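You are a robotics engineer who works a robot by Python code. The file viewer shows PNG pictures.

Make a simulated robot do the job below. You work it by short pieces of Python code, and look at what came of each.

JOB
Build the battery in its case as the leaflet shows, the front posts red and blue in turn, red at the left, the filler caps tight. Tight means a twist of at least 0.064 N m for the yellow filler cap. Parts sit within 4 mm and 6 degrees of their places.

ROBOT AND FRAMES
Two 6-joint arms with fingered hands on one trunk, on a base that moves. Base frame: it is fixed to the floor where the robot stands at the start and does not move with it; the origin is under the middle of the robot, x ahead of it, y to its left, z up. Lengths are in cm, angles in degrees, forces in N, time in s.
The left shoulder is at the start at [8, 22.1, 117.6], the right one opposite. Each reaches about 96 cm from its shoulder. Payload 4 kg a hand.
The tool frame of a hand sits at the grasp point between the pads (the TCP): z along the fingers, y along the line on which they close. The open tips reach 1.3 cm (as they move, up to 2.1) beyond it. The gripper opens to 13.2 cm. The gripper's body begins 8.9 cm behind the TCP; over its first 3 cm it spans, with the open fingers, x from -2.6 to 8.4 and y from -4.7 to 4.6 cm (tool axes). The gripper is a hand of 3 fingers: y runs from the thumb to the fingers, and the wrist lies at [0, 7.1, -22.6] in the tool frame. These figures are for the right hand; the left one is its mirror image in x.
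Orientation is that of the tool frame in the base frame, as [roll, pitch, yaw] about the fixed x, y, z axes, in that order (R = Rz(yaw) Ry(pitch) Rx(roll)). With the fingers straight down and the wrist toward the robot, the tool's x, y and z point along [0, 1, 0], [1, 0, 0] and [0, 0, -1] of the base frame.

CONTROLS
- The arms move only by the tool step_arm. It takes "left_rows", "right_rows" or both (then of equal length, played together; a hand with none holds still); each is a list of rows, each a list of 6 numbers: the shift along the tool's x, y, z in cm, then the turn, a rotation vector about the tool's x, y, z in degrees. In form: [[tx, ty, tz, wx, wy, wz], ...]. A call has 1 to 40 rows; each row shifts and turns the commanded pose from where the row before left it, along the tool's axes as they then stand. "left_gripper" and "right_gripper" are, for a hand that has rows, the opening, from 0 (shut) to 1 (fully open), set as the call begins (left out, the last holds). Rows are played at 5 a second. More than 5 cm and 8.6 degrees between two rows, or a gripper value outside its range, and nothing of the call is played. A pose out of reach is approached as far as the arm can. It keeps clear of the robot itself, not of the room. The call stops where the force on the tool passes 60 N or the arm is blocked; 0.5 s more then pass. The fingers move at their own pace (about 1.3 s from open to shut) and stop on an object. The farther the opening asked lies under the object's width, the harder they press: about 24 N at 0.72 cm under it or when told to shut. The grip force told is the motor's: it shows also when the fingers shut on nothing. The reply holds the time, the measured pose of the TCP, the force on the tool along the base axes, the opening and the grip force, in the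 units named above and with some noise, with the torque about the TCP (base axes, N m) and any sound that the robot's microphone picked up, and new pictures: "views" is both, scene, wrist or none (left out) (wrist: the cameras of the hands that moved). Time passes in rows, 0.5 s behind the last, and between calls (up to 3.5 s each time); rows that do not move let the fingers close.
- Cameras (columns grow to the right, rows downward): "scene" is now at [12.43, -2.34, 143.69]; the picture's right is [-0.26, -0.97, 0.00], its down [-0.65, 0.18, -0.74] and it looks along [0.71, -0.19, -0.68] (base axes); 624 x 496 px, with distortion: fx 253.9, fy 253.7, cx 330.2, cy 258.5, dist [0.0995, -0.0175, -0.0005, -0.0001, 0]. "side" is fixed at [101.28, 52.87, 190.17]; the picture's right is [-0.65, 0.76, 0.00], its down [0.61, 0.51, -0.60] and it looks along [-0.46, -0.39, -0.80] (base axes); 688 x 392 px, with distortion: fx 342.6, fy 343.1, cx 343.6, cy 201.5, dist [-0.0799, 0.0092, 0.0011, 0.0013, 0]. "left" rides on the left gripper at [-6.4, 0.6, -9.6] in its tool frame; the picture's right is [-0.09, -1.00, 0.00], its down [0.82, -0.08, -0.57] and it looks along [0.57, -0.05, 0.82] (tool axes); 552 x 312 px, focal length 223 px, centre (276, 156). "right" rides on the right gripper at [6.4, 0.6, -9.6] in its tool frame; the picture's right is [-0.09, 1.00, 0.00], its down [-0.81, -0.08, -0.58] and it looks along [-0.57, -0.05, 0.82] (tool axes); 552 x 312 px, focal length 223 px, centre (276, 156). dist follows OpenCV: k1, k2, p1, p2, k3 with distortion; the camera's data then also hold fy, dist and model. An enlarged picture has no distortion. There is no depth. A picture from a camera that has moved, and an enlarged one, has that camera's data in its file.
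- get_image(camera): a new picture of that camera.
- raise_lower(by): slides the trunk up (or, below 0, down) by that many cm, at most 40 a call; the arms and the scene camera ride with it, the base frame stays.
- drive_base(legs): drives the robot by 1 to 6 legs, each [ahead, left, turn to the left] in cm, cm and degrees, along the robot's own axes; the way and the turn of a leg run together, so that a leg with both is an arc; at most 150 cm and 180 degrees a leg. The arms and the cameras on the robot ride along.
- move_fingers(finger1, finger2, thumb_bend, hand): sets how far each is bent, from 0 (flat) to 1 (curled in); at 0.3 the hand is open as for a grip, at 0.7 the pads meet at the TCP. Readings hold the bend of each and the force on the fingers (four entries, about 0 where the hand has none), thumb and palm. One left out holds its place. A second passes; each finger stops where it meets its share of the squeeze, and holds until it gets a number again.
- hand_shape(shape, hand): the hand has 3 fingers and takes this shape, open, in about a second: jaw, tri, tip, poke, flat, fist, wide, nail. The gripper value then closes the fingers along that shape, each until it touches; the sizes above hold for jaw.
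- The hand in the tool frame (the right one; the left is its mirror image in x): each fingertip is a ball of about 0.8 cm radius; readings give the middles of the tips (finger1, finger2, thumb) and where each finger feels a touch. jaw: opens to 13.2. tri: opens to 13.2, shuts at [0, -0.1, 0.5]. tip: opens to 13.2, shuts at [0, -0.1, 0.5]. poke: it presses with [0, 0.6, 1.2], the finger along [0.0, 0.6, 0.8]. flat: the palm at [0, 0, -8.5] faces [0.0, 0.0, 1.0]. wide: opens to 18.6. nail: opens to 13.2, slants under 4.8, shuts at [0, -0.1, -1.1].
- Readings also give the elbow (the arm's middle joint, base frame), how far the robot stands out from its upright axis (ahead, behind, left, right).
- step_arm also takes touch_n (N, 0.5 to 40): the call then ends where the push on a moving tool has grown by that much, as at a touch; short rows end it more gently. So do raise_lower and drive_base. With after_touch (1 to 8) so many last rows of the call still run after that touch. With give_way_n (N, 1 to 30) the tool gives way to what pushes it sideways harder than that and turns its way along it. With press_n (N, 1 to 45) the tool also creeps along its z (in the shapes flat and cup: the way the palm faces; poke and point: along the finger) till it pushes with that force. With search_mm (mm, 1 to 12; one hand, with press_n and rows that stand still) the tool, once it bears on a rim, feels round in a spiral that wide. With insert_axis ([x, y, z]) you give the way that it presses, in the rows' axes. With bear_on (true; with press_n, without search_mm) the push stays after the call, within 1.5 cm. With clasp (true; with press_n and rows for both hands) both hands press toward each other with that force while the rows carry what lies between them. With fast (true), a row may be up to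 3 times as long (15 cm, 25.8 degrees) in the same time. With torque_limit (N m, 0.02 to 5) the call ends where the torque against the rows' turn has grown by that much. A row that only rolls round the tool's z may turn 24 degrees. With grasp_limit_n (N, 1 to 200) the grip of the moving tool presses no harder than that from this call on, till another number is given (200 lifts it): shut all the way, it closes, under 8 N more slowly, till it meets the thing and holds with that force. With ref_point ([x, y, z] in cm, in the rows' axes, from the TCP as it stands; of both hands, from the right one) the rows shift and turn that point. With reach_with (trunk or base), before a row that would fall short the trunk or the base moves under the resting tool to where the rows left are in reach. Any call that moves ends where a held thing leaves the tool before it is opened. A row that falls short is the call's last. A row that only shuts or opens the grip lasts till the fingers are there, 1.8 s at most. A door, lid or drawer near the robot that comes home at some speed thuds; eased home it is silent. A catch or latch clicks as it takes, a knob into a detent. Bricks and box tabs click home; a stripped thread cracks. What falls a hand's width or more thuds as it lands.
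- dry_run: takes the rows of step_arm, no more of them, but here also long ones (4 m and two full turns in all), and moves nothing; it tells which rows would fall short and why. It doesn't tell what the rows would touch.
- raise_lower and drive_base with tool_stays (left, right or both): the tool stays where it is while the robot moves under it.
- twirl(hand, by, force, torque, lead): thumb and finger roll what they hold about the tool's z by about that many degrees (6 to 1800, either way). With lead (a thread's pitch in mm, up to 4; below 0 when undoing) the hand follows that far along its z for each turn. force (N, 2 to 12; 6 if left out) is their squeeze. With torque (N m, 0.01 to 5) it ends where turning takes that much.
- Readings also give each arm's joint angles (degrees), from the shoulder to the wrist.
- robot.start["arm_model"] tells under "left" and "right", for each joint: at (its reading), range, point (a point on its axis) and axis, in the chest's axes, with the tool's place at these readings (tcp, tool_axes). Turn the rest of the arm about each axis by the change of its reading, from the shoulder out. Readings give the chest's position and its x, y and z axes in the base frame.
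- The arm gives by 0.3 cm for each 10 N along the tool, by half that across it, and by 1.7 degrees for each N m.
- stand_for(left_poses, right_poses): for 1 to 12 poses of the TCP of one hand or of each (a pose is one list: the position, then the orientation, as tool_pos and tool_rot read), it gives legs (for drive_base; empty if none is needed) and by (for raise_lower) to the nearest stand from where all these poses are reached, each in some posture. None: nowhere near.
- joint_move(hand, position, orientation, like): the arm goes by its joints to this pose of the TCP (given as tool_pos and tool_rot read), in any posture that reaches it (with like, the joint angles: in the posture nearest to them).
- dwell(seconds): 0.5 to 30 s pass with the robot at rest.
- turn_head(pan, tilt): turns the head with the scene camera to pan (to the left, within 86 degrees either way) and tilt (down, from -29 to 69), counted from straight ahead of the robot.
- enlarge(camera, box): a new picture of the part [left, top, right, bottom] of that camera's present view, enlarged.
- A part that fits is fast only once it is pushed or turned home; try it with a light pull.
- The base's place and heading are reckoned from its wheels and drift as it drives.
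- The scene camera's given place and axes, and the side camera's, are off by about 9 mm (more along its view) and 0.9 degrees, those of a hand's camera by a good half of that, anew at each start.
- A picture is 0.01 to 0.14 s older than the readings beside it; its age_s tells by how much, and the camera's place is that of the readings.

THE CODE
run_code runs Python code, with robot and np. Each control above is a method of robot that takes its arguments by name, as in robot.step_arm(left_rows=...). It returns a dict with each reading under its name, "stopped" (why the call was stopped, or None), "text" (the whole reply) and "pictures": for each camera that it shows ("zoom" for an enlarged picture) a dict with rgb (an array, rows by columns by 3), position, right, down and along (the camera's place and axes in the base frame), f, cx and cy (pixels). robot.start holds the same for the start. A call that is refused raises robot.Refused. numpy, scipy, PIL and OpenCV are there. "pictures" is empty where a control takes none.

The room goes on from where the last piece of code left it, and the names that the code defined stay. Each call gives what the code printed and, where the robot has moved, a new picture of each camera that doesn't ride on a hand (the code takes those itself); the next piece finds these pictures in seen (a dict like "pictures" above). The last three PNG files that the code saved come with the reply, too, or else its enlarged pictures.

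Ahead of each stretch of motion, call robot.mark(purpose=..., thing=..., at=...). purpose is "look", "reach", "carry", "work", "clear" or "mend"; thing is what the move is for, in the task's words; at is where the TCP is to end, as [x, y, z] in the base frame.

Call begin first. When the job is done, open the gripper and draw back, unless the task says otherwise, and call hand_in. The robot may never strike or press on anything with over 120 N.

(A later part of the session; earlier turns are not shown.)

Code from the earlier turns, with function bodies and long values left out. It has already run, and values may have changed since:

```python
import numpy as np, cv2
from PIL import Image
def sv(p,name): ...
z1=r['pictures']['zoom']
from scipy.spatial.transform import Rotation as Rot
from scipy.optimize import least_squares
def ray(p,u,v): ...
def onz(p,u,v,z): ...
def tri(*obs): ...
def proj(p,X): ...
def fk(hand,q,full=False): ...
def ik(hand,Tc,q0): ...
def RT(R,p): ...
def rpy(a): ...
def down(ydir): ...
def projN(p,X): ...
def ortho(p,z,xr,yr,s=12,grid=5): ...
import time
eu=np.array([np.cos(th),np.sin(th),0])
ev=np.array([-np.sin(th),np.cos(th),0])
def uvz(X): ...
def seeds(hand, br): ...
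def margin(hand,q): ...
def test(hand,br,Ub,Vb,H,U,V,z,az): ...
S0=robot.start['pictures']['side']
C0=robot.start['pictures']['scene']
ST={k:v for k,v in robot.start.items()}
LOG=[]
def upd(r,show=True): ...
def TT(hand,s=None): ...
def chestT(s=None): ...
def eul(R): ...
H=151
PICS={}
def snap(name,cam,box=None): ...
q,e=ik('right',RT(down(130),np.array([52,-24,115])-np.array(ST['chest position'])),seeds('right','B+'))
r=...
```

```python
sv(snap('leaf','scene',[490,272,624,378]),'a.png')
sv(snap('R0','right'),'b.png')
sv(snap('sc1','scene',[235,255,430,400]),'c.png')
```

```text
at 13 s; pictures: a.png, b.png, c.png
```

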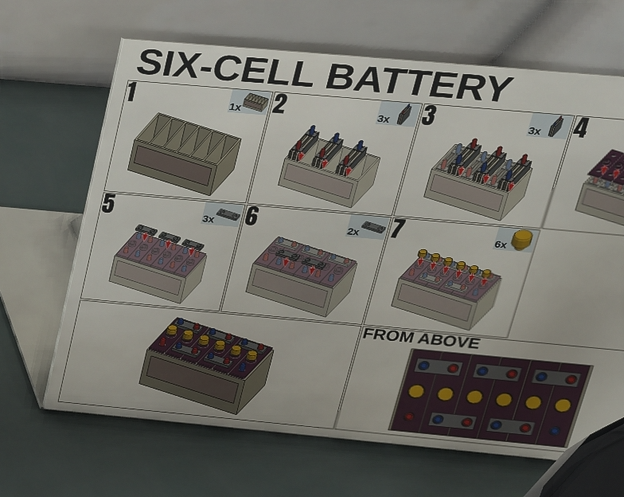

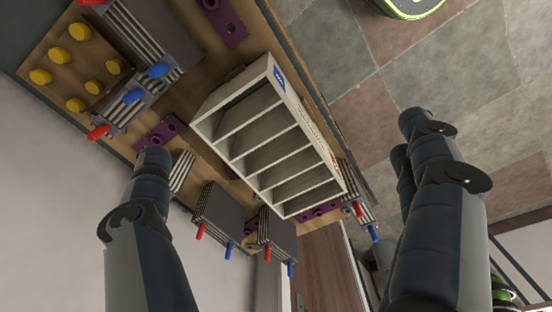

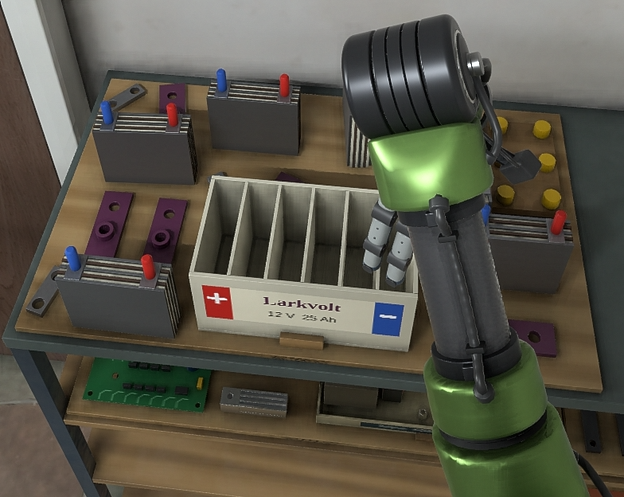

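```python
q,e=ik('left',RT(down(235),np.array([43,21,112])-np.array(ST['chest position'])),seeds('left','B+')); print(q,e)
robot.mark(purpose='reach',thing='plate pack',at=[43,21,112])
r=upd(robot.joint_move(hand='left',position=[43,21,112],orientation=list(eul(down(235))),like=list(q)))
print(ST['left_tool_pos'],ST['left_joint angles'],ST['stands out'])
robot.mark(purpose='reach',thing='plate pack',at=[68.5,5.3,112])
r=upd(robot.drive_base(legs=[[20.4,4.8,-21.0]])); print(r['text'])
```

```text
[ -12.78    0.96    0.    133.43  -39.65 -111.4  -134.86] 1.5313435107949214e-13
[42.98, 21.02, 111.96] [-12.5, 1.3, 0.0, 133.7, -39.6, -111.7, -135.1] [58.2, 29.0, 30.6, 31.3]
t: 20.2
left_tool_pos: [68.14, 5.92, 112.16]
left_tool_rot: [179.9, 0.1, -55.1]
left_wrist_force: [-0.2, -0.2, 0.4]
left_moment: [-0.05, 0.02, -0.02]
left_width: 13.19
left_grip_force: 0.1
left_shape: jaw
left_bend: [0.3, 0.3, 0.3]
left_finger forces: [0.0, 0.1, 0.0, 0.0, 0.1, 0.0]
left_fingertips: [[-1.21, 7.29, 0.5], [1.19, 7.47, 0.52], [0.07, -7.47, 0.35]]
left_joint angles: [-12.5, 1.2, 0.0, 133.7, -39.6, -111.7, -135.1]
left_elbow: [39.63, 16.65, 113.11]
right_tool_pos: [60.77, -39.47, 115.01]
right_tool_rot: [-180.0, -0.2, -160.3]
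right_wrist_force: [-0.5, 0.1, 0.3]
right_moment: [0.02, -0.03, 0.01]
right_width: 13.2
right_grip_force: 0.0
right_shape: jaw
right_bend: [0.3, 0.3, 0.3]
right_finger forces: [0.1, 0.0, 0.0, 0.1, 0.1, 0.1]
right_fingertips: [[1.27, 7.47, 0.48], [-1.23, 7.36, 0.52], [0.0, -7.51, 0.44]]
right_joint angles: [-5.1, 14.7, 0.0, 122.2, -33.8, -107.8, -144.0]
right_elbow: [33.19, -25.84, 115.27]
trunk travel left (down, up): [-75.9, 8.1]
robot x, y, heading: [20.47, 1.14, -20.3]
stands out: [58.1, 29.0, 30.6, 31.3]
chest position: [20.77, 1.07, 150.62]
chest axes: [[0.9378, -0.3472, -0.0012], [0.3472, 0.9378, 0.0001], [0.0011, -0.0005, 1.0]]
head pan, tilt: [-15.1, 42.4]
at 20 s; pictures: scene, side
```

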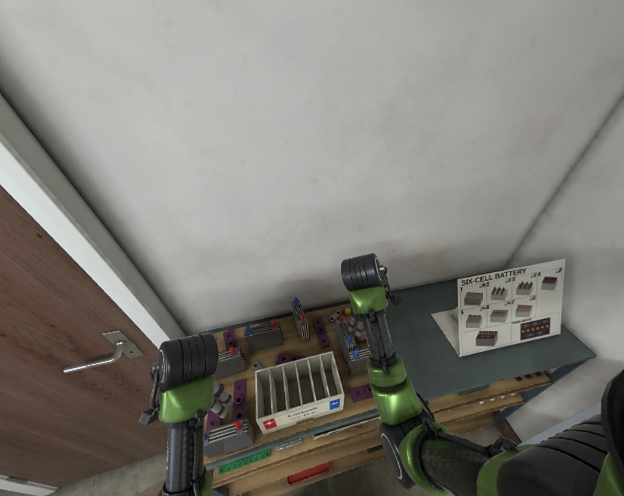

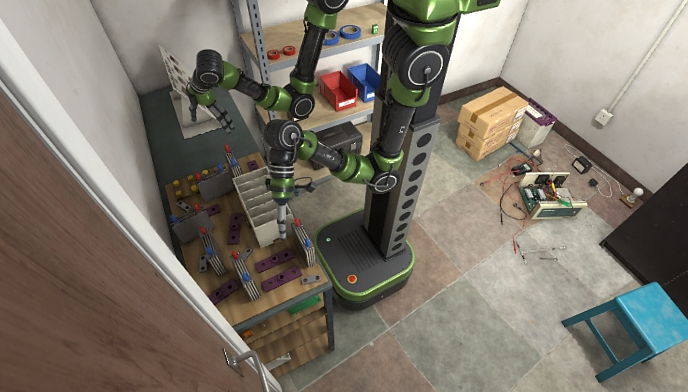

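```python
r=upd(robot.dwell(seconds=0.5)) if False else None
sv(snap('leaf2','scene',[450,252,574,358]),'a.png')
sv(snap('L1','left'),'b.png')
sv(snap('R1','right'),'c.png')
for n in ('L1','R1'): print({k:v for k,v in PICS[n].items() if k not in('rgb','st')})
```

```text
{'position': array([ 64.  ,  10.97, 121.74]), 'right': array([ 0.76,  0.65, -0.  ]), 'down': array([ 0.53, -0.62,  0.58]), 'along': array([ 0.37, -0.44, -0.82]), 'f': 222.9, 'cx': 276.0, 'cy': 156.0, 'age_s': 0.03, 'cam': 'left'}
{'position': array([ 54.67, -41.11, 124.68]), 'right': array([-0.25,  0.97, -0.  ]), 'down': array([0.79, 0.2 , 0.57]), 'along': array([ 0.55,  0.14, -0.82]), 'f': 222.9, 'cx': 276.0, 'cy': 156.0, 'age_s': 0.027, 'cam': 'right'}
at 20 s; pictures: a.png, b.png, c.png
```

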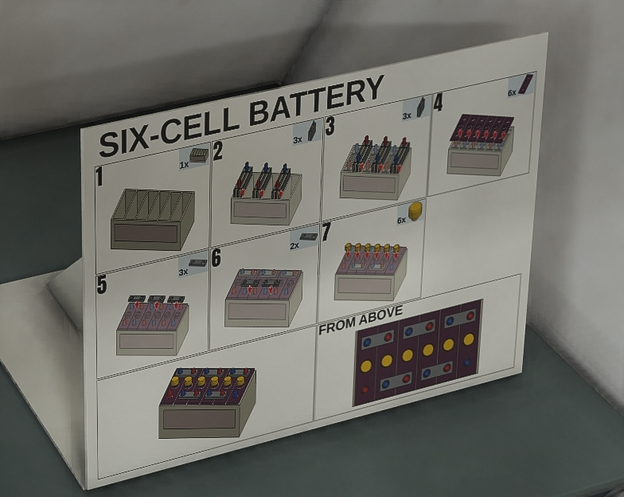

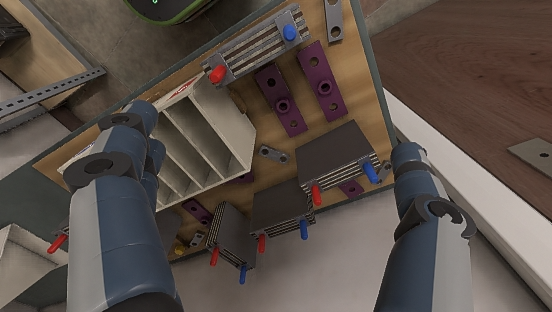

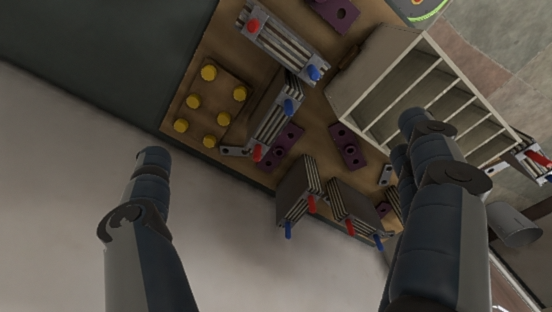

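```python
BASEF={'left':(222.9,276,156,552,312),'right':(222.9,276,156,552,312),'scene':(253.9,330.2,258.5,624,496),'side':(342.6,343.6,201.5,688,392)}
def mosaic(name,cam,k=3,box=None):
    "tiles of enlarged pictures joined into one pinhole picture, k times the size"
    f0,cx0,cy0,W,Hh=BASEF[cam]
    if box is None: box=[0,0,W,Hh]
    tw,thh=W/k,Hh/k; ov=0.94 if cam in('left','right') else 0.85
    nx=max(1,int(np.ceil((box[2]-box[0]-tw)/(tw*ov)-1e-6))+1); ny=max(1,int(np.ceil((box[3]-box[1]-thh)/(thh*ov)-1e-6))+1)
    xs=np.linspace(box[0],max(box[0],box[2]-tw),nx); ys=np.linspace(box[1],max(box[1],box[3]-thh),ny)
    tiles=[]
    for y in ys:
        for x in xs:
            x=min(x,W-tw);y=min(y,Hh-thh)
            tiles.append(robot.enlarge(camera=cam,box=[float(x),float(y),float(x+tw),float(y+thh)])['pictures']['zoom'])
    F=f0*k
    ext=np.array([[-t['cx']/t['f'],-t['cy']/t['f'],(t['rgb'].shape[1]-1-t['cx'])/t['f'],(t['rgb'].shape[0]-1-t['cy'])/t['f']] for t in tiles])
    x0,y0=ext[:,0].min(),ext[:,1].min(); x1,y1=ext[:,2].max(),ext[:,3].max()
    cx,cy=-x0*F,-y0*F; Wm,Hm=int((x1-x0)*F)+1,int((y1-y0)*F)+1
    acc=np.zeros((Hm,Wm,3),np.float32); wt=np.zeros((Hm,Wm),np.float32)
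    for t in tiles:
        s=F/t['f']; M=np.array([[s,0,cx-s*t['cx']],[0,s,cy-s*t['cy']]])
        h,w=t['rgb'].shape[:2]; wy=np.minimum(np.arange(h)+1,h-np.arange(h)); wx=np.minimum(np.arange(w)+1,w-np.arange(w))
        ww=cv2.warpAffine((np.minimum(wy[:,None],wx[None,:]).astype(np.float32))**2,M,(Wm,Hm))
        acc+=cv2.warpAffine(np.asarray(t['rgb'],np.float32),M,(Wm,Hm),flags=cv2.INTER_CUBIC,borderMode=cv2.BORDER_REPLICATE)*ww[...,None]; wt+=ww
    rgb=np.clip(acc/np.maximum(wt,1e-6)[...,None],0,255).astype(np.uint8)
    A=np.mean([np.c_[t['right'],t['down'],t['along']] for t in tiles],0); u,_,vt=np.linalg.svd(A); A=u@vt
    p=dict(rgb=rgb,position=np.mean([t['position'] for t in tiles],0),right=A[:,0],down=A[:,1],along=A[:,2],f=F,cx=cx,cy=cy,cam=cam,
           st={k_:v for k_,v in ST.items() if k_ not in('pictures','arm_model')},sd=np.std([t['position'] for t in tiles],0),n=len(tiles),tiles=[(t['f'],t['cx'],t['cy']) for t in tiles])
    PICS[name]=p; return p
t0=time.time()
p=mosaic('L1','left',3); print(p['rgb'].shape,p['sd'],p['n'],p['cx'],p['cy'],p['tiles'][:5],time.time()-t0); sv(p,'a.png')
p=mosaic('R1','right',3); sv(p,'b.png')
p=mosaic('C1','scene',5,[185,285,400,465]); print(p['rgb'].shape,p['sd'],p['n']); sv(p,'c.png')
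p=mosaic('S1','side',6,[155,135,340,325]); print(p['rgb'].shape,p['sd'],p['n'],time.time()-t0)
```

```text
(936, 1656, 3) [0. 0. 0.] 16 828.1238408615017 468.0699970086749 [(668.6, 828.0, 468.0), (668.6, 459.9, 468.0), (668.6, 92.1, 468.0), (668.6, -276.0, 468.0), (668.6, 828.0, 260.1)] 13.262805223464966
(870, 1054, 3) [0. 0. 0.] 4
(1179, 1163, 3) [0. 0. 0.] 8 36.673404693603516
at 20 s; pictures: a.png, b.png, c.png
```

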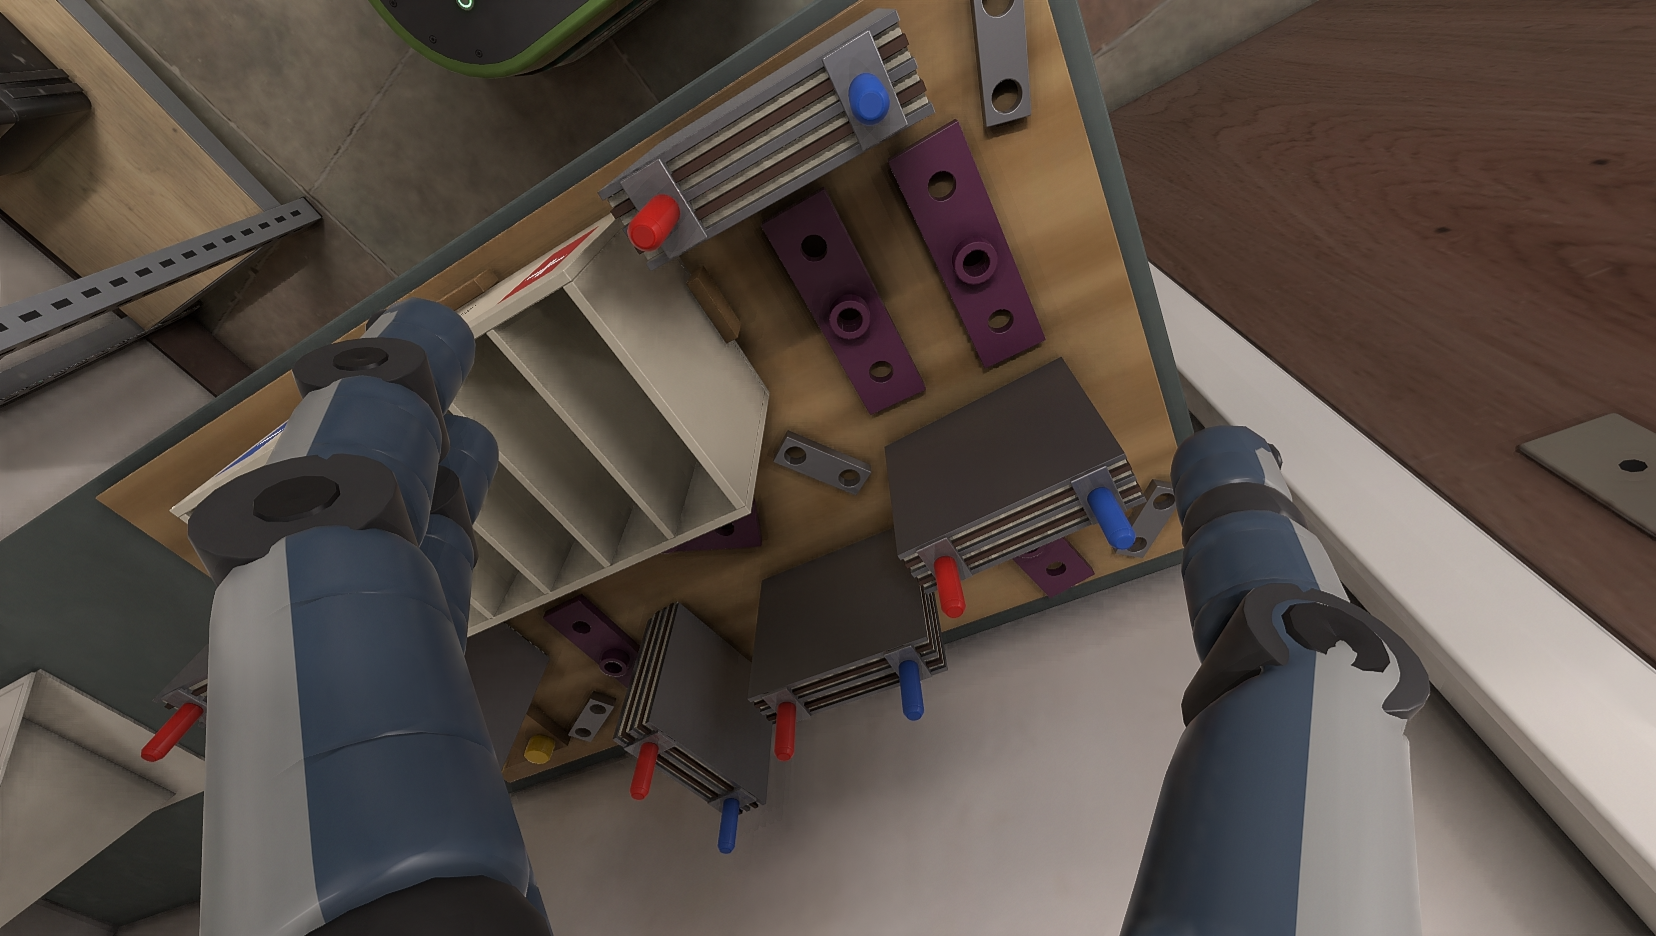

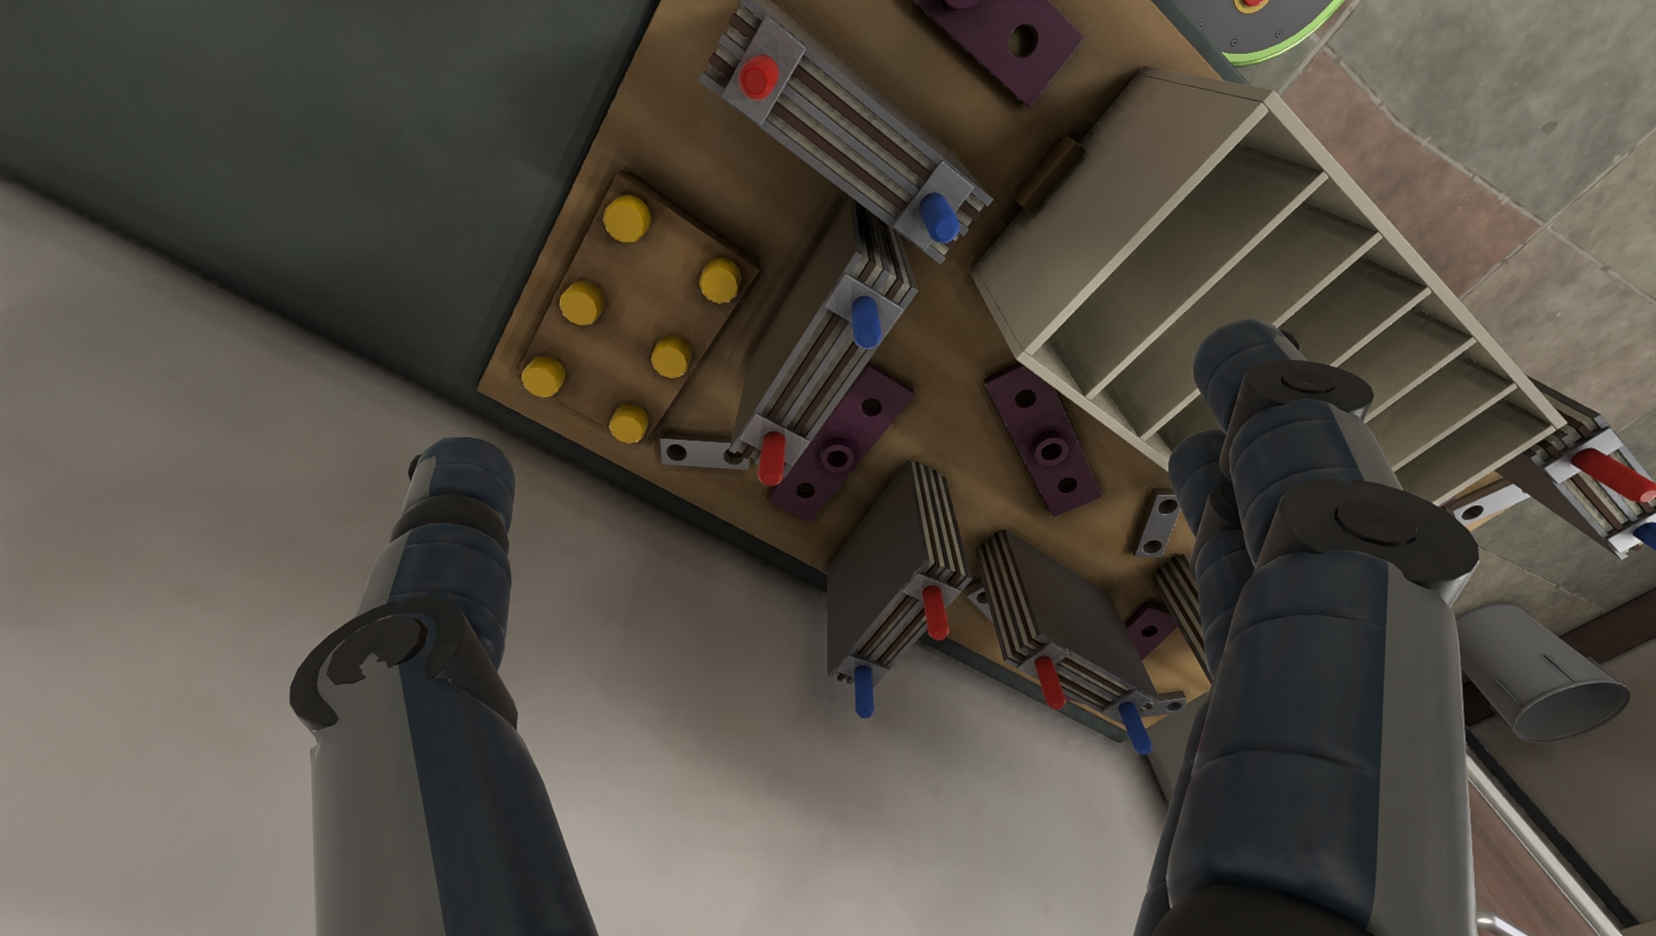

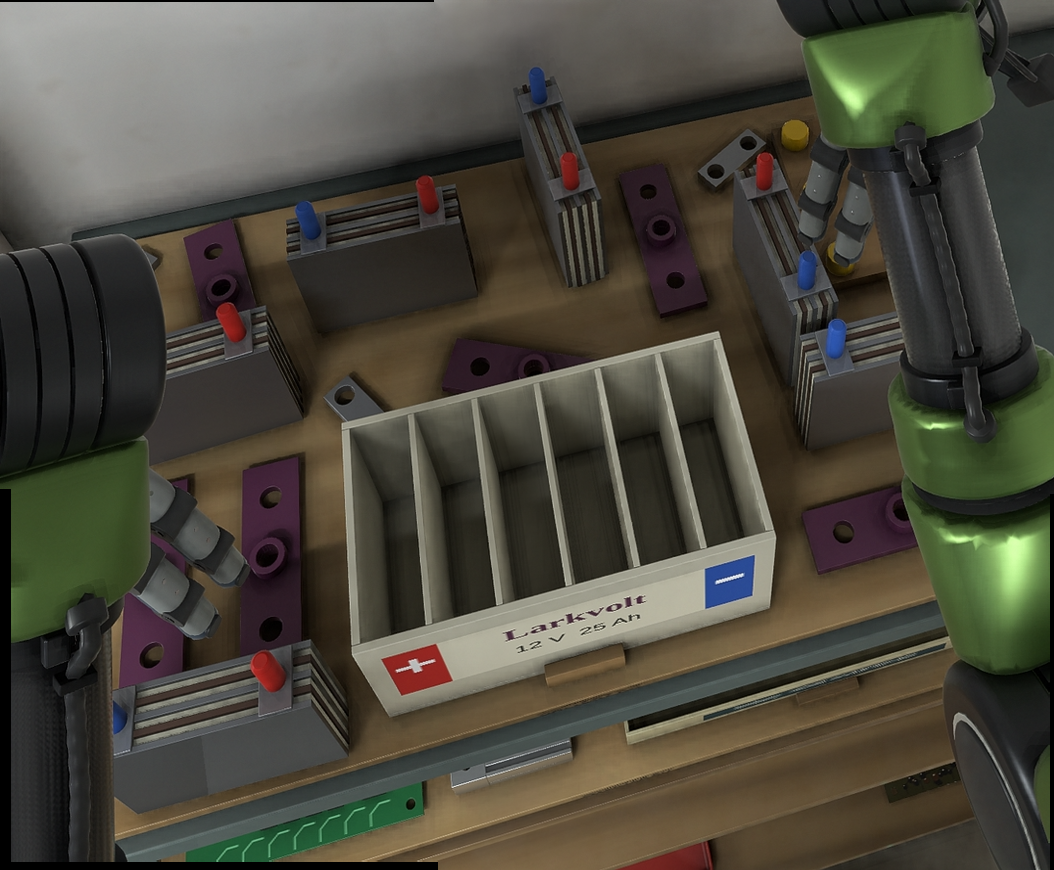

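```python
RW=np.c_[eu,ev,[0,0,1]]   # W (shelf aligned) -> base
def toW(p):
    if p.get('W'): return p
    for k in ('position','right','down','along'): p[k]=RW.T@np.asarray(p[k],float)
    p['cx']-=.5; p['cy']-=.5; p['W']=True; return p
for n in ('L1','R1','C1','S1'): toW(PICS[n])
TWB=RT(RW.T,[0,0,0])
def TW(hand,s=None): return TWB@TT(hand,s)
def crop(p,X,half=100,out=400):
    u,v=projN(p,np.array(X,float)); s=out/(2*half)
    M=np.array([[s,0,out/2-s*u],[0,s,out/2-s*v]])
    return cv2.warpAffine(p['rgb'],M,(out,out),flags=cv2.INTER_CUBIC)
def tipsW(hand,s=None):
    s=s or ST; T=TW(hand,s); return np.array(s[hand+'_fingertips'])@T[:3,:3].T+T[:3,3]
print(TW('left')[:3,3],TW('right')[:3,3],(TWB@chestT())[:3,3])
pS=toW(mosaic('S1b','side',6,[185,80,300,145]))
ims=[]
for p,h,i,hf in ((PICS['L1'],'left',0,130),(PICS['L1'],'left',2,130),(PICS['C1'],'left',0,70),(PICS['S1'],'left',0,70),(pS,'right',0,50),(pS,'right',2,50)):
    im=crop(p,tipsW(h)[i],hf,360); d=np.linalg.norm(tipsW(h)[i]-p['position'])
    cv2.circle(im,(180,180),int(.8/d*p['f']*180/hf),(255,255,0),1); ims.append(im)
Image.fromarray(np.vstack([np.hstack(ims[:3]),np.hstack(ims[3:])])).save('a.png')
```

```text
[ 61.49  29.95 112.16] [ 70.88 -15.07 115.01] [ 19.01   8.44 150.62]
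at 20 s; pictures: a.png
```

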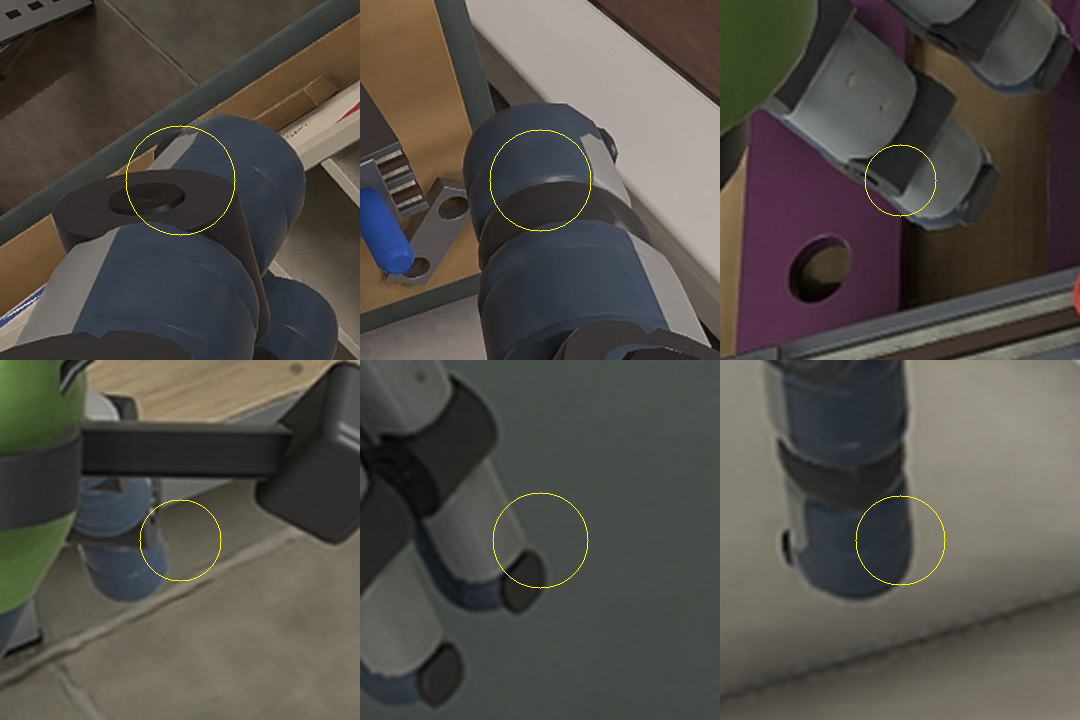

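```python
OBS={'L1':dict(P1r=(643,236),P1b=(873,107),P2r=(954,611),P2b=(1124,543),P3r=(785,755),P3b=(913,715),P4r=(639,794),P4b=(727,849),P6r=(150,755),
 C1a=(814,247),C1b=(881,371),C1n=(849,319),C2a=(941,185),C2b=(1000,320),C2n=(976,261),L2a=(795,455),L2b=(848,477),L1b=(1006,96),C3b=(1055,568),L5a=(1163,498),L5b=(1138,544),C5a=(581,627),C5n=(614,666),L4a=(597,709),L4b=(583,733),FL=(563,286),BL=(749,513),FR=(171,511)),
'R1':dict(P6r=(758,82),P6b=(943,232),P5b=(869,339),P5r=(770,479),P4r=(938,634),P4b=(865,713),P3r=(1056,704),P3b=(1144,749),P1r=(1648,494),C6a=(1022,40),C5a=(871,407),C5b=(805,490),C5n=(836,458),C4a=(1025,398),C4b=(1067,485),C4n=(1050,451),L4b=(677,452),L4a=(732,456),L2a=(1166,506),L2b=(1152,546),C3b=(1149,631),FR=(1271,92),BR=(1016,358),FL=(1567,425),K1=(624,220),K2=(579,304),K3=(541,378),K4=(718,283),K5=(669,359),K6=(627,426)),
'C1':dict(P1r=(261,657),P2r=(226,308),P3b=(302,205),P3r=(424,181),P4b=(536,72),P4r=(569,157),P5r=(765,157),P5b=(807,256),P6b=(837,325),C1a=(271,629),C1b=(270,497),C1n=(267,555),C2a=(152,655),C3b=(213,251),C3n=(221,287),C4b=(480,366),C5b=(648,191),C5a=(676,280),C5n=(661,227),C6a=(843,531),L2b=(344,395),L4a=(716,171),L4b=(748,143),FL=(352,649),BL=(342,424),BR=(719,332),FR=(774,532),K6=(795,131))}
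# side points from the start zoom (camera is fixed)
zs=toW(dict(z1)); zs['cam']='side'; PICS['S0']=zs
OBS['S0']=dict(P1b=(483,222),P1r=(463,182),P2b=(358,292),P2r=(336,248),P3b=(284,239),P3r=(270,198),P4b=(209,175),P4r=(260,151),FL=(455,168),BL=(380,200),BR=(335,100),FR=(403,77))
def corr(p,d):
    "picture p with a mount error d (cm, deg; camera axes)"
    A=np.c_[p['right'],p['down'],p['along']]; B=A@Rot.from_rotvec(np.radians(d[3:6])).as_matrix()
    q=dict(p); q['position']=p['position']+A@d[:3]; q['right'],q['down'],q['along']=B.T; return q
CAMS=['left','right','scene','side']; SIG={'left':[.3]*3+[.3]*3,'right':[.3]*3+[.3]*3,'scene':[.5,.5,.8,.55,.55,.55],'side':[.9,.9,.8,.7,.7,.7]}
names=sorted({k for v in OBS.values() for k in v if sum(k in w for w in OBS.values())>1})
X0=np.array([tri(*[(PICS[v],*OBS[v][k]) for v in OBS if k in OBS[v]])[0] for k in names])
def res(x):
    D={c:x[6*i:6*i+6] for i,c in enumerate(CAMS)}; X=x[24:].reshape(-1,3); out=[D[c]/SIG[c] for c in CAMS]
    for v,o in OBS.items():
        p=corr(PICS[v],D[PICS[v]['cam']]); ks=[k for k in o if k in names]
        out.append(((projN(p,X[[names.index(k) for k in ks]])-np.array([o[k] for k in ks]))/1.5).ravel())
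    zz=X[[i for i,k in enumerate(names) if k[0]=='P'],2]; out.append((zz-zz.mean())/.02)
    return np.concatenate(out)
s=least_squares(res,np.r_[np.zeros(24),X0.ravel()],loss='soft_l1')
print(np.sqrt(np.mean(s.fun**2))); CAL={c:s.x[6*i:6*i+6] for i,c in enumerate(CAMS)}; print(CAL)
PT=dict(zip(names,s.x[24:].reshape(-1,3)))
for k in names: print(k,PT[k],end=' | ')
print(np.sqrt(np.diag(np.linalg.inv(s.jac.T@s.jac)))[:30])
```

```text
3.3738195405568105
{'left': array([ 0.12,  0.05,  0.01,  0.22,  0.04, -0.12]), 'right': array([-0.13, -0.13, -0.3 , -0.1 ,  0.11,  0.07]), 'scene': array([-0.54,  0.2 ,  0.63, -0.09, -0.14,  0.32]), 'side': array([ 0.29,  0.23,  0.14,  0.15,  0.12, -0.71])}
BL [71.61 20.33 96.89] | BR [71.59 -4.17 96.76] | C1a [65.06 27.33 85.35] | C1b [73.35 27.29 85.63] | C1n [69.17 27.28 86.56] | C2a [65.37 34.58 85.59] | C3b [90.04 31.49 89.24] | C4b [79.23 12.17 85.39] | C5a [82.3  -3.58 85.46] | C5b [90.8  -3.22 85.34] | C5n [86.6  -3.42 86.33] | C6a [ 61.36 -10.17  85.39] | FL [58.65 20.28 96.97] | FR [58.45 -4.08 96.73] | K6 [ 92.4  -16.47  86.74] | L2a [76.27 19.64 85.43] | L2b [79.44 21.95 85.52] | L4a [91.11 -9.21 85.6 ] | L4b [ 93.09 -12.55  85.66] | P1b [58.84 33.16 99.09] | P1r [58.63 24.72 99.09] | P2b [79.73 35.32 99.09] | P2r [80.18 26.95 99.09] | P3b [86.81 21.82 99.1 ] | P3r [86.76 13.48 99.09] | P4b [94.43  4.28 99.09] | P4r [86.09  3.2  99.09] | P5b [ 74.04 -10.98  99.09] | P5r [ 82.45 -10.48  99.09] | P6b [ 68.94 -11.34  99.09] | P6r [ 68.81 -19.63  99.09] | [0.27 0.25 0.24 0.19 0.16 0.18 0.29 0.26 0.28 0.19 0.18 0.18 0.44 0.34 0.44 0.2  0.25 0.21 0.69 0.71 0.66 0.36 0.34 0.33 0.27 0.26 0.37 0.26 0.27
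 0.37]
at 20 s; pictures: none, as the robot has not moved
```

```python
src=r'''
from scipy.ndimage import map_coordinates, gaussian_filter1d
SH={'case':dict(L=13.2,W=24.4,H=12.4,tw=.4,td=.4,pit=4.0),
    'pack':dict(L=12.2,T=3.1,H=10.7,hb=11.0,bw=1.7,sp=4.2,r=.55,hp=14.6,ch=.4,rt=.32),
    'cover':dict(L=13.1,W=3.8,H=.7,sp=4.2,rh=.7,rn=1.15,ri=.65,hn=1.8),
    'link':dict(L=6.4,W=2.2,H=.7,sp=2.0,rh=.7),
    'cap':dict(r=1.15,H=1.4)}
EX,EY,EZ=np.eye(3)
def _line(a,b,n):
    a=np.array(a,float);b=np.array(b,float);t=np.linspace(.08,.92,n)[:,None]
    return a+(b-a)*t,np.tile((b-a)/np.linalg.norm(b-a),(n,1))
def _circ(c,r,n):
    a=(np.arange(n)+.5)*2*np.pi/n; N=np.c_[np.cos(a),np.sin(a),0*a]
    return np.array(c,float)+r*N,np.c_[-N[:,1],N[:,0],0*a],N
def model(kind,s,c):
    "edge samples in the part's frame seen from c: points, tangents, visible, channel"
    out=[]
    def add(P,T,n1,n2,mode,ch=0):
        v=c-P; v=v/np.linalg.norm(v,axis=1,keepdims=True)
        f1=(v*n1).sum(1); f2=(v*n2).sum(1)
        if mode=='contour': ok=((f1>.12)&(f2<-.02))|((f2>.12)&(f1<-.02))
        elif mode=='any': ok=((f1>.12)&((f2<-.02)|(f2>.12)))|((f2>.12)&(f1<-.02))
        else: ok=np.ones(len(P),bool)
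        out.append((P,T,ok,np.full(len(P),ch)))
    def box(cx,cy,hx,hy,z0,z1,nx,ny,nz,top='contour',ch=0,bottom=True):
        for sg in(-1,1):
            add(*_line([cx-hx,cy+sg*hy,z1],[cx+hx,cy+sg*hy,z1],nx),EZ,sg*EY,top,ch)
            add(*_line([cx+sg*hx,cy-hy,z1],[cx+sg*hx,cy+hy,z1],ny),EZ,sg*EX,top,ch)
            if bottom:
                add(*_line([cx-hx,cy+sg*hy,z0],[cx+hx,cy+sg*hy,z0],nx),-EZ,sg*EY,'contour',ch)
                add(*_line([cx+sg*hx,cy-hy,z0],[cx+sg*hx,cy+hy,z0],ny),-EZ,sg*EX,'contour',ch)
            if nz:
                for s2 in(-1,1): add(*_line([cx+sg*hx,cy+s2*hy,z0],[cx+sg*hx,cy+s2*hy,z1],nz),sg*EX,s2*EY,'contour',ch)
    def sil(cx,r,z0,z1,n,ch):
        d=c[:2]-[cx,0]; D=np.linalg.norm(d); a0=np.arctan2(d[1],d[0]); da=np.arccos(min(1,.6/max(D,1e-6)) if False else min(1,R0[0]/max(D,1e-6)))
        for sg in(-1,1):
            e=np.array([np.cos(a0+sg*da),np.sin(a0+sg*da)])*r
            P,T=_line([cx+e[0],e[1],z0],[cx+e[0],e[1],z1],n); out.append((P,T,np.full(n,D>2.5*R0[0]),np.full(n,ch)))
    R0=[.55]
    if kind=='case':
        box(0,0,s['L']/2,s['W']/2,0,s['H'],16,30,8)
        for i in range(6):
            y0=(i-3)*s['pit']+s['td']/2; y1=(i-2)*s['pit']-s['td']/2; hx=s['L']/2-s['tw']; z=s['H']
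            add(*_line([-hx,y0,z],[hx,y0,z],14),EZ,EY,'any'); add(*_line([-hx,y1,z],[hx,y1,z],14),EZ,-EY,'any')
            add(*_line([-hx,y0,z],[-hx,y1,z],6),EZ,EX,'any'); add(*_line([hx,y0,z],[hx,y1,z],6),EZ,-EX,'any')
    elif kind=='pack':   # +x is the red post
        box(0,0,s['L']/2,s['T']/2,0,s['H'],14,2,8)
        for sg,ch in((1,1),(-1,2)):
            x=sg*s['sp']; sil(x,s['r'],s['hb']+.1,s['hp']-s['ch'],8,ch)
            sl=np.arctan2(s['r']-s['rt'],s['ch'])
            P,T,N=_circ([x,0,s['hp']],s['rt'],24); C=N*np.cos(sl)+EZ*np.sin(sl); add(P,T,EZ,C,'contour',ch)
            P,T,N=_circ([x,0,s['hp']-s['ch']],s['r'],24); add(P,T,C,N,'contour',ch)
            P,T,N=_circ([x,0,s['hb']],s['r'],20); add(P,T,-EZ,N,'contour',ch)
    elif kind in('cover','link'):
        ch=3 if kind=='cover' else 0
        box(0,0,s['L']/2,s['W']/2,0,s['H'],16 if ch else 10,6,0,ch=ch)
        for sg in(-1,1):
            P,T,N=_circ([sg*s['sp'],0,s['H']],s['rh'],24); add(P,T,EZ,-N,'any')
        if kind=='cover':
            P,T,N=_circ([0,0,s['hn']],s['rn'],24); add(P,T,EZ,N,'any')
            P,T,N=_circ([0,0,s['hn']],s['ri'],16); add(P,T,EZ,-N,'any')
    elif kind=='cap':
        R0[0]=1.15
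        P,T,N=_circ([0,0,s['H']],s['r'],32); add(P,T,EZ,N,'contour',4)
        P,T,N=_circ([0,0,0],s['r'],32); add(P,T,-EZ,N,'contour',4); sil(0,s['r'],0,s['H'],4,4)
    return [np.concatenate([o[i] for o in out]) for i in range(4)]
def solids(kind,s):
    if kind=='case':
        B=[([sg*(s['L']-s['tw'])/2,0,s['H']/2],[s['tw']/2,s['W']/2,s['H']/2]) for sg in(-1,1)]
        return B+[([0,(i-3)*s['pit'],s['H']/2],[s['L']/2,s['td']/2,s['H']/2]) for i in range(7)]
    if kind=='pack':
        return [([0,0,s['H']/2],[s['L']/2,s['T']/2,s['H']/2])]+[([sg*s['sp'],0,(s['hb']+s['hp'])/2],[s['r'],s['r'],(s['hp']-s['hb'])/2]) for sg in(-1,1)]
    if kind=='cover': return [([0,0,s['H']/2],[s['L']/2,s['W']/2,s['H']/2]),([0,0,s['hn']/2],[s['rn'],s['rn'],s['hn']/2])]
    if kind=='link': return [([0,0,s['H']/2],[s['L']/2,s['W']/2,s['H']/2])]
    return [([0,0,s['H']/2],[s['r'],s['r'],s['H']/2])]
def poseT(x): return RT(Rot.from_euler('xyz',x[3:6],degrees=True).as_matrix(),x[:3])
def Tpose(T): return np.r_[T[:3,3],eul(T[:3,:3])]
def hitbox(P,c,T,cen,half):
    Ti=np.linalg.inv(T); a=P@Ti[:3,:3].T+Ti[:3,3]-cen; b=Ti[:3,:3]@c+Ti[:3,3]-cen; d=b-a; d[np.abs(d)<1e-9]=1e-9
    t1=(-half-a)/d; t2=(half-a)/d; lo=np.minimum(t1,t2).max(1); hi=np.maximum(t1,t2).min(1)
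    return (lo<hi)&(hi>0)&(lo<1)
def hitcaps(P,c,caps):
    bad=np.zeros(len(P),bool); d=c-P; L=np.linalg.norm(d,axis=1); d=d/L[:,None]
    for a,b,r in caps:
        for t in np.linspace(0,1,max(2,int(np.linalg.norm(b-a)/r*2)+2)):
            q=a+(b-a)*t-P; l=(q*d).sum(1); bad|=(np.linalg.norm(q-l[:,None]*d,axis=1)<r)&(l>0)&(l<L)
    return bad
def robotcaps(st,cam):
    caps=[]
    for h in('left','right'):
        T=TW(h,st); f=lambda v:T[:3,:3]@np.array(v,float)+T[:3,3]
        for i,t in enumerate(st[h+'_fingertips']):
            t=np.array(t); sg=-1 if i==2 else 1; bx=0 if i==2 else (1.2 if (i==0)==(h=='right') else -1.2)
            base=np.array([bx,sg*3.4,-9.5]); mid=np.array([(t[0]+bx)/2,t[1]+sg*max(0,(6-abs(t[1]))*.35),t[2]-4.3])
            caps+=[(f(t),f(mid),1.25),(f(mid),f(base),1.6)]
        if cam!=h:
            Tc=TWB@chestT(st); P=fk(h,st[h+'_joint angles'],True)[1]@Tc[:3,:3].T+Tc[:3,3]
            caps+=[(P[1],P[3],6.5),(P[3],P[5],5.),(P[5],P[6],5.5),(P[6],f([0,0,-11]),4.5),(f([7 if h=='right' else -7,.6,-11]),f([0,0,-13]),2.5)]
    return caps
def chan(p):
    if 'ch' not in p:
        I=np.sqrt(p['rgb'].astype(np.float32)/255+.02); I=cv2.GaussianBlur(I,(0,0),.7); p['ch']=I
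    return p['ch']
CHW={1:np.array([1,-.5,-.5]),2:np.array([-.8,-.2,1]),3:np.array([.5,-1,.5])*1.5,4:np.array([.3,.7,-1])}
def search(p,uv,nrm,chn,R):
    I=chan(p); d=np.arange(-R-2,R+2.01,.5); tg=np.c_[-nrm[:,1],nrm[:,0]]; prof=0
    for o in(-1.,0,1.):
        G=uv[:,None,:]+d[None,:,None]*nrm[:,None,:]+o*tg[:,None,:]
        prof=prof+cv2.remap(I,G[...,0].astype(np.float32),G[...,1].astype(np.float32),cv2.INTER_LINEAR)/3
    g=np.gradient(prof,.5,axis=1); m=np.linalg.norm(g,axis=2)/1.5
    for k,w in CHW.items():
        i=chn==k
        if i.any(): m[i]=np.abs(g[i]@w)
    m=gaussian_filter1d(m,1.,axis=1)
    pk=np.zeros_like(m,bool); pk[:,1:-1]=(m[:,1:-1]>=m[:,:-2])&(m[:,1:-1]>m[:,2:]); pk&=np.abs(d)<=R
    sc=np.where(pk,np.minimum(m,.06)*np.exp(-.5*(d/(R*.6))**2),0); j=np.clip(sc.argmax(1),1,len(d)-2); i=np.arange(len(uv))
    a,b,c_=m[i,j-1],m[i,j],m[i,j+1]; off=np.clip(.5*(a-c_)/np.minimum(a-2*b+c_,-1e-9),-1,1)
    return d[j]+.5*off,np.where(sc[i,j]>0,b,0)
VD={}   # per view pose noise
def view(n,cal=None,vd=None):
    p=PICS[n]; return corr(p,(CAL[p['cam']] if cal is None else cal)+(VD.get(n,np.zeros(6)) if vd is None else vd))
def assoc(n,objs,keys,R):
    p=view(n); chan(PICS[n]); p['ch']=PICS[n]['ch']; c=p['position']; Hh,W=p['rgb'].shape[:2]; out={}
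    if 'caps' not in PICS[n]: PICS[n]['caps']=robotcaps(p['st'],p['cam'])
    for k in keys:
        kind=OB[k]['kind']; T=poseT(OB[k]['x']); cl=T[:3,:3].T@(c-T[:3,3])
        P,Tg,ok,chn=model(kind,SH[kind],cl); Pw=P@T[:3,:3].T+T[:3,3]
        ok&=((Pw-c)@p['along'])>2
        if not ok.any(): continue
        uv=projN(p,Pw); ok&=(uv[:,0]>R+4)&(uv[:,1]>R+4)&(uv[:,0]<W-R-5)&(uv[:,1]<Hh-R-5)
        if ok.sum()<4: continue
        idx=np.where(ok)[0]; Q=Pw[idx]; bad=hitcaps(Q,c,PICS[n]['caps'])
        for k2 in objs:
            T2=poseT(OB[k2]['x'])
            for j,(cen,half) in enumerate(solids(OB[k2]['kind'],SH[OB[k2]['kind']])):
                half=np.array(half,float)
                if k2==k:
                    if kind in('cap','link','case'): continue
                    half=np.maximum(half-.03,.01)*([.68,.68,.85] if j>0 else 1)
                else: half=half+[.06,.06,-.02]
                bad|=hitbox(Q,c,T2,np.array(cen,float),half)
        idx=idx[~bad]
        if len(idx)<4: continue
        t=projN(p,Pw[idx]+.02*Tg[idx]@T[:3,:3].T)-uv[idx]; t/=np.linalg.norm(t,axis=1,keepdims=True)+1e-12; nr=np.c_[-t[:,1],t[:,0]]
        d,m=search(p,uv[idx],nr,chn[idx],R); g=m>.012
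        if g.sum()>=4: out[k]=dict(idx=idx[g],nr=nr[g],tgt=uv[idx][g]+d[g,None]*nr[g],cl=cl,w=np.minimum(m[g]/.04,1),d=d[g],all=uv[idx])
    return out
VSIG=np.array([.04,.04,.04,.08,.08,.08])
def fit(VW,free,Rs=(8,5,3,2.5),cams=(),shapes=(),fitvd=False,verbose=True,extra=None):
    """VW: view -> parts that stand still in it; free: part -> list of free pose indices"""
    par=[('o',k,i) for k,ii in free.items() for i in ii]+[('c',c,i) for c in cams for i in range(6)]+[('s',k,a) for k,a in shapes]
    if fitvd: par+=[('v',n,i) for n in VW for i in range(6)]
    for n in VW: VD.setdefault(n,np.zeros(6))
    ix={q:i for i,q in enumerate(par)}
    store=lambda q:{'o':lambda:OB[q[1]]['x'],'c':lambda:CAL[q[1]],'s':lambda:SH[q[1]],'v':lambda:VD[q[1]]}[q[0]]()
    x00=np.array([store(q)[q[2]] for q in par],float)
    for R in Rs:
        AS={n:assoc(n,objs,[k for k in objs if (k in free or cams or fitvd)],R) for n,objs in VW.items()}
        for it in range(2):
            Hs=np.zeros((len(par),)*2); gs=np.zeros(len(par)); stat={}
            for n,A in AS.items():
                for k,a in A.items():
                    kind=OB[k]['kind']; P0=model(kind,SH[kind],a['cl'])[0][a['idx']]; p0=view(n); T0=poseT(OB[k]['x'])
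                    def f(P=P0,p=p0,T=T0): return ((projN(p,P@T[:3,:3].T+T[:3,3])-a['tgt'])*a['nr']).sum(1)
                    r=f(); cols=[];J=[]
                    for q in par:
                        if (q[0]=='o' and q[1]==k) or (q[0]=='s' and q[1]==kind) or (q[0]=='c' and q[1]==p0['cam']) or (q[0]=='v' and q[1]==n):
                            st_=store(q); st_[q[2]]+=1e-4
                            r2=f(T=poseT(OB[k]['x'])) if q[0]=='o' else f(P=model(kind,SH[kind],a['cl'])[0][a['idx']]) if q[0]=='s' else f(p=view(n))
                            st_[q[2]]-=1e-4; cols.append(ix[q]); J.append((r2-r)/1e-4)
                    stat[(n,k)]=(len(r),np.median(np.abs(r)))
                    if not cols: continue
                    J=np.array(J).T; w=a['w']/(1+(r/max(.7,R/4))**2)/1.5**2
                    Hs[np.ix_(cols,cols)]+=J.T@(J*w[:,None]); gs[cols]+=J.T@(w*r)
            for q,i in ix.items():
                v=store(q)[q[2]]
                sg,mu={'o':(1. if isinstance(q[2],int) and q[2]<3 else 5.,x00[i]),'s':(.3,x00[i])}.get(q[0],(None,0))
                if q[0]=='c': sg=SIG[q[1]][q[2]]
                if q[0]=='v': sg=VSIG[q[2]]
                Hs[i,i]+=1/sg**2; gs[i]+=(v-mu)/sg**2
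            for qs,cf,val,sg in (extra or []):
                ii=[ix[q] for q in qs if q in ix]; cc=np.array([c_ for q,c_ in zip(qs,cf) if q in ix]); r=sum(c_*store(q)[q[2]] for q,c_ in zip(qs,cf))-val
                if ii: Hs[np.ix_(ii,ii)]+=np.outer(cc,cc)/sg**2; gs[ii]+=cc*r/sg**2
            dx=-np.linalg.solve(Hs,gs)
            for q,i in ix.items(): store(q)[q[2]]+=dx[i]
    sd=np.sqrt(np.diag(np.linalg.inv(Hs)))
    if verbose:
        for n in VW:
            v=[b for a,b in stat.items() if a[0]==n]
            if v: print(n,'pts',sum(a for a,b in v),'med px %.2f'%np.median([b for a,b in v]),end='; ')
        print()
    return dict(zip(par,sd)),stat
def overlay(n,objs,box=None,scale=1.,keys=None):
    A=assoc(n,objs,keys or objs,3); im=PICS[n]['rgb']; x0=y0=0
    if box is not None:
        x0,y0=max(0,int(box[0])),max(0,int(box[1])); im=im[y0:int(box[3]),x0:int(box[2])]
    im=cv2.resize(im,None,fx=scale,fy=scale,interpolation=cv2.INTER_CUBIC if scale>1 else cv2.INTER_AREA)
    for k,a in A.items():
        for u,v in a['all']: cv2.circle(im,(int(round(((u-x0+.5)*scale-.5)*8)),int(round(((v-y0+.5)*scale-.5)*8))),8,(0,255,0),-1,cv2.LINE_AA,3)
    return im
'''
open('fitlib.py','w').write(src); exec(src)
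ZT=84.55
OB={}
def addob(k,kind,a,b,z=ZT):
    a=np.array(a[:2]);b=np.array(b[:2]); d=a-b; OB[k]=dict(kind=kind,x=np.r_[(a+b)/2,z,0,0,np.degrees(np.arctan2(d[1],d[0]))])
for i in range(1,7): addob('P%d'%i,'pack',PT['P%dr'%i],PT['P%db'%i])
OB['case']=dict(kind='case',x=np.array([65.07,8.09,ZT-.05,0,0,0.]))
def oz(v,k,z=85.35): return onz(view(v),*OBS[v][k],z)
addob('C1','cover',oz('L1','C1b'),oz('L1','C1a')); addob('C2','cover',oz('L1','C2b'),oz('L1','C2a'))
n=oz('C1','C3n',86.4); b=oz('C1','C3b'); addob('C3','cover',b,2*n-b)
addob('C4','cover',oz('R1','C4b'),oz('R1','C4a')); addob('C5','cover',oz('R1','C5b'),oz('R1','C5a'))
a=oz('R1','C6a'); n=onz(view('C1'),902,508,86.4); addob('C6','cover',a,a+(n-a)/np.linalg.norm((n-a)[:2])*8.4)
addob('L1','link',oz('L1','L1b'),oz('L1','L1b')+(onz(view('L1'),997,0,85.35)-oz('L1','L1b'))); 
addob('L2','link',PT['L2b'],PT['L2a']); addob('L4','link',PT['L4b'],PT['L4a']); addob('L5','link',oz('L1','L5b'),oz('L1','L5a'))
addob('L3','link',onz(view('S0'),272,258,85.35),onz(view('S0'),271,280,85.35))
for i in range(1,7): OB['K%d'%i]=dict(kind='cap',x=np.r_[oz('R1','K%d'%i,86.9)[:2],85.5,0,0,0])
for k,o in OB.items(): print(k,o['x'])
ALL=list(OB)
Image.fromarray(overlay('L1',ALL,[450,0,1250,870],1.2)).save('a.png')
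```

```text
P1 [ 58.73  28.94  84.55   0.     0.   -91.44]
P2 [ 79.96  31.14  84.55   0.     0.   -86.89]
P3 [ 86.79  17.65  84.55   0.     0.   -90.33]
P4 [  90.26    3.74   84.55    0.      0.   -172.61]
P5 [ 78.24 -10.73  84.55   0.     0.     3.39]
P6 [ 68.87 -15.48  84.55   0.     0.   -90.91]
case [65.07  8.09 84.5   0.    0.    0.  ]
C1 [69.28 27.28 84.55  0.    0.   -0.55]
C2 [69.64 34.63 84.55  0.    0.    0.66]
C3 [90.11 30.71 84.55  0.    0.   13.32]
C4 [77.56  8.36 84.55  0.    0.   66.02]
C5 [86.58 -3.38 84.55  0.    0.    2.07]
C6 [ 61.43 -14.37  84.55   0.     0.    90.97]
L1 [ 61.35  39.36  84.55   0.     0.   -14.11]
L2 [77.86 20.8  84.55  0.    0.   36.05]
L4 [ 92.1  -10.88  84.55   0.     0.   -59.25]
L5 [ 93.07  38.7   84.55   0.     0.   -36.85]
L3 [  91.92   16.77   84.55    0.      0.   -106.27]
K1 [ 80.19 -22.42  85.5    0.     0.     0.  ]
K2 [ 86.14 -22.49  85.5    0.     0.     0.  ]
K3 [ 92.12 -22.48  85.5    0.     0.     0.  ]
K4 [ 80.29 -16.42  85.5    0.     0.     0.  ]
K5 [ 86.26 -16.48  85.5    0.     0.     0.  ]
K6 [ 92.23 -16.48  85.5    0.     0.     0.  ]
at 20 s; pictures: a.png
```

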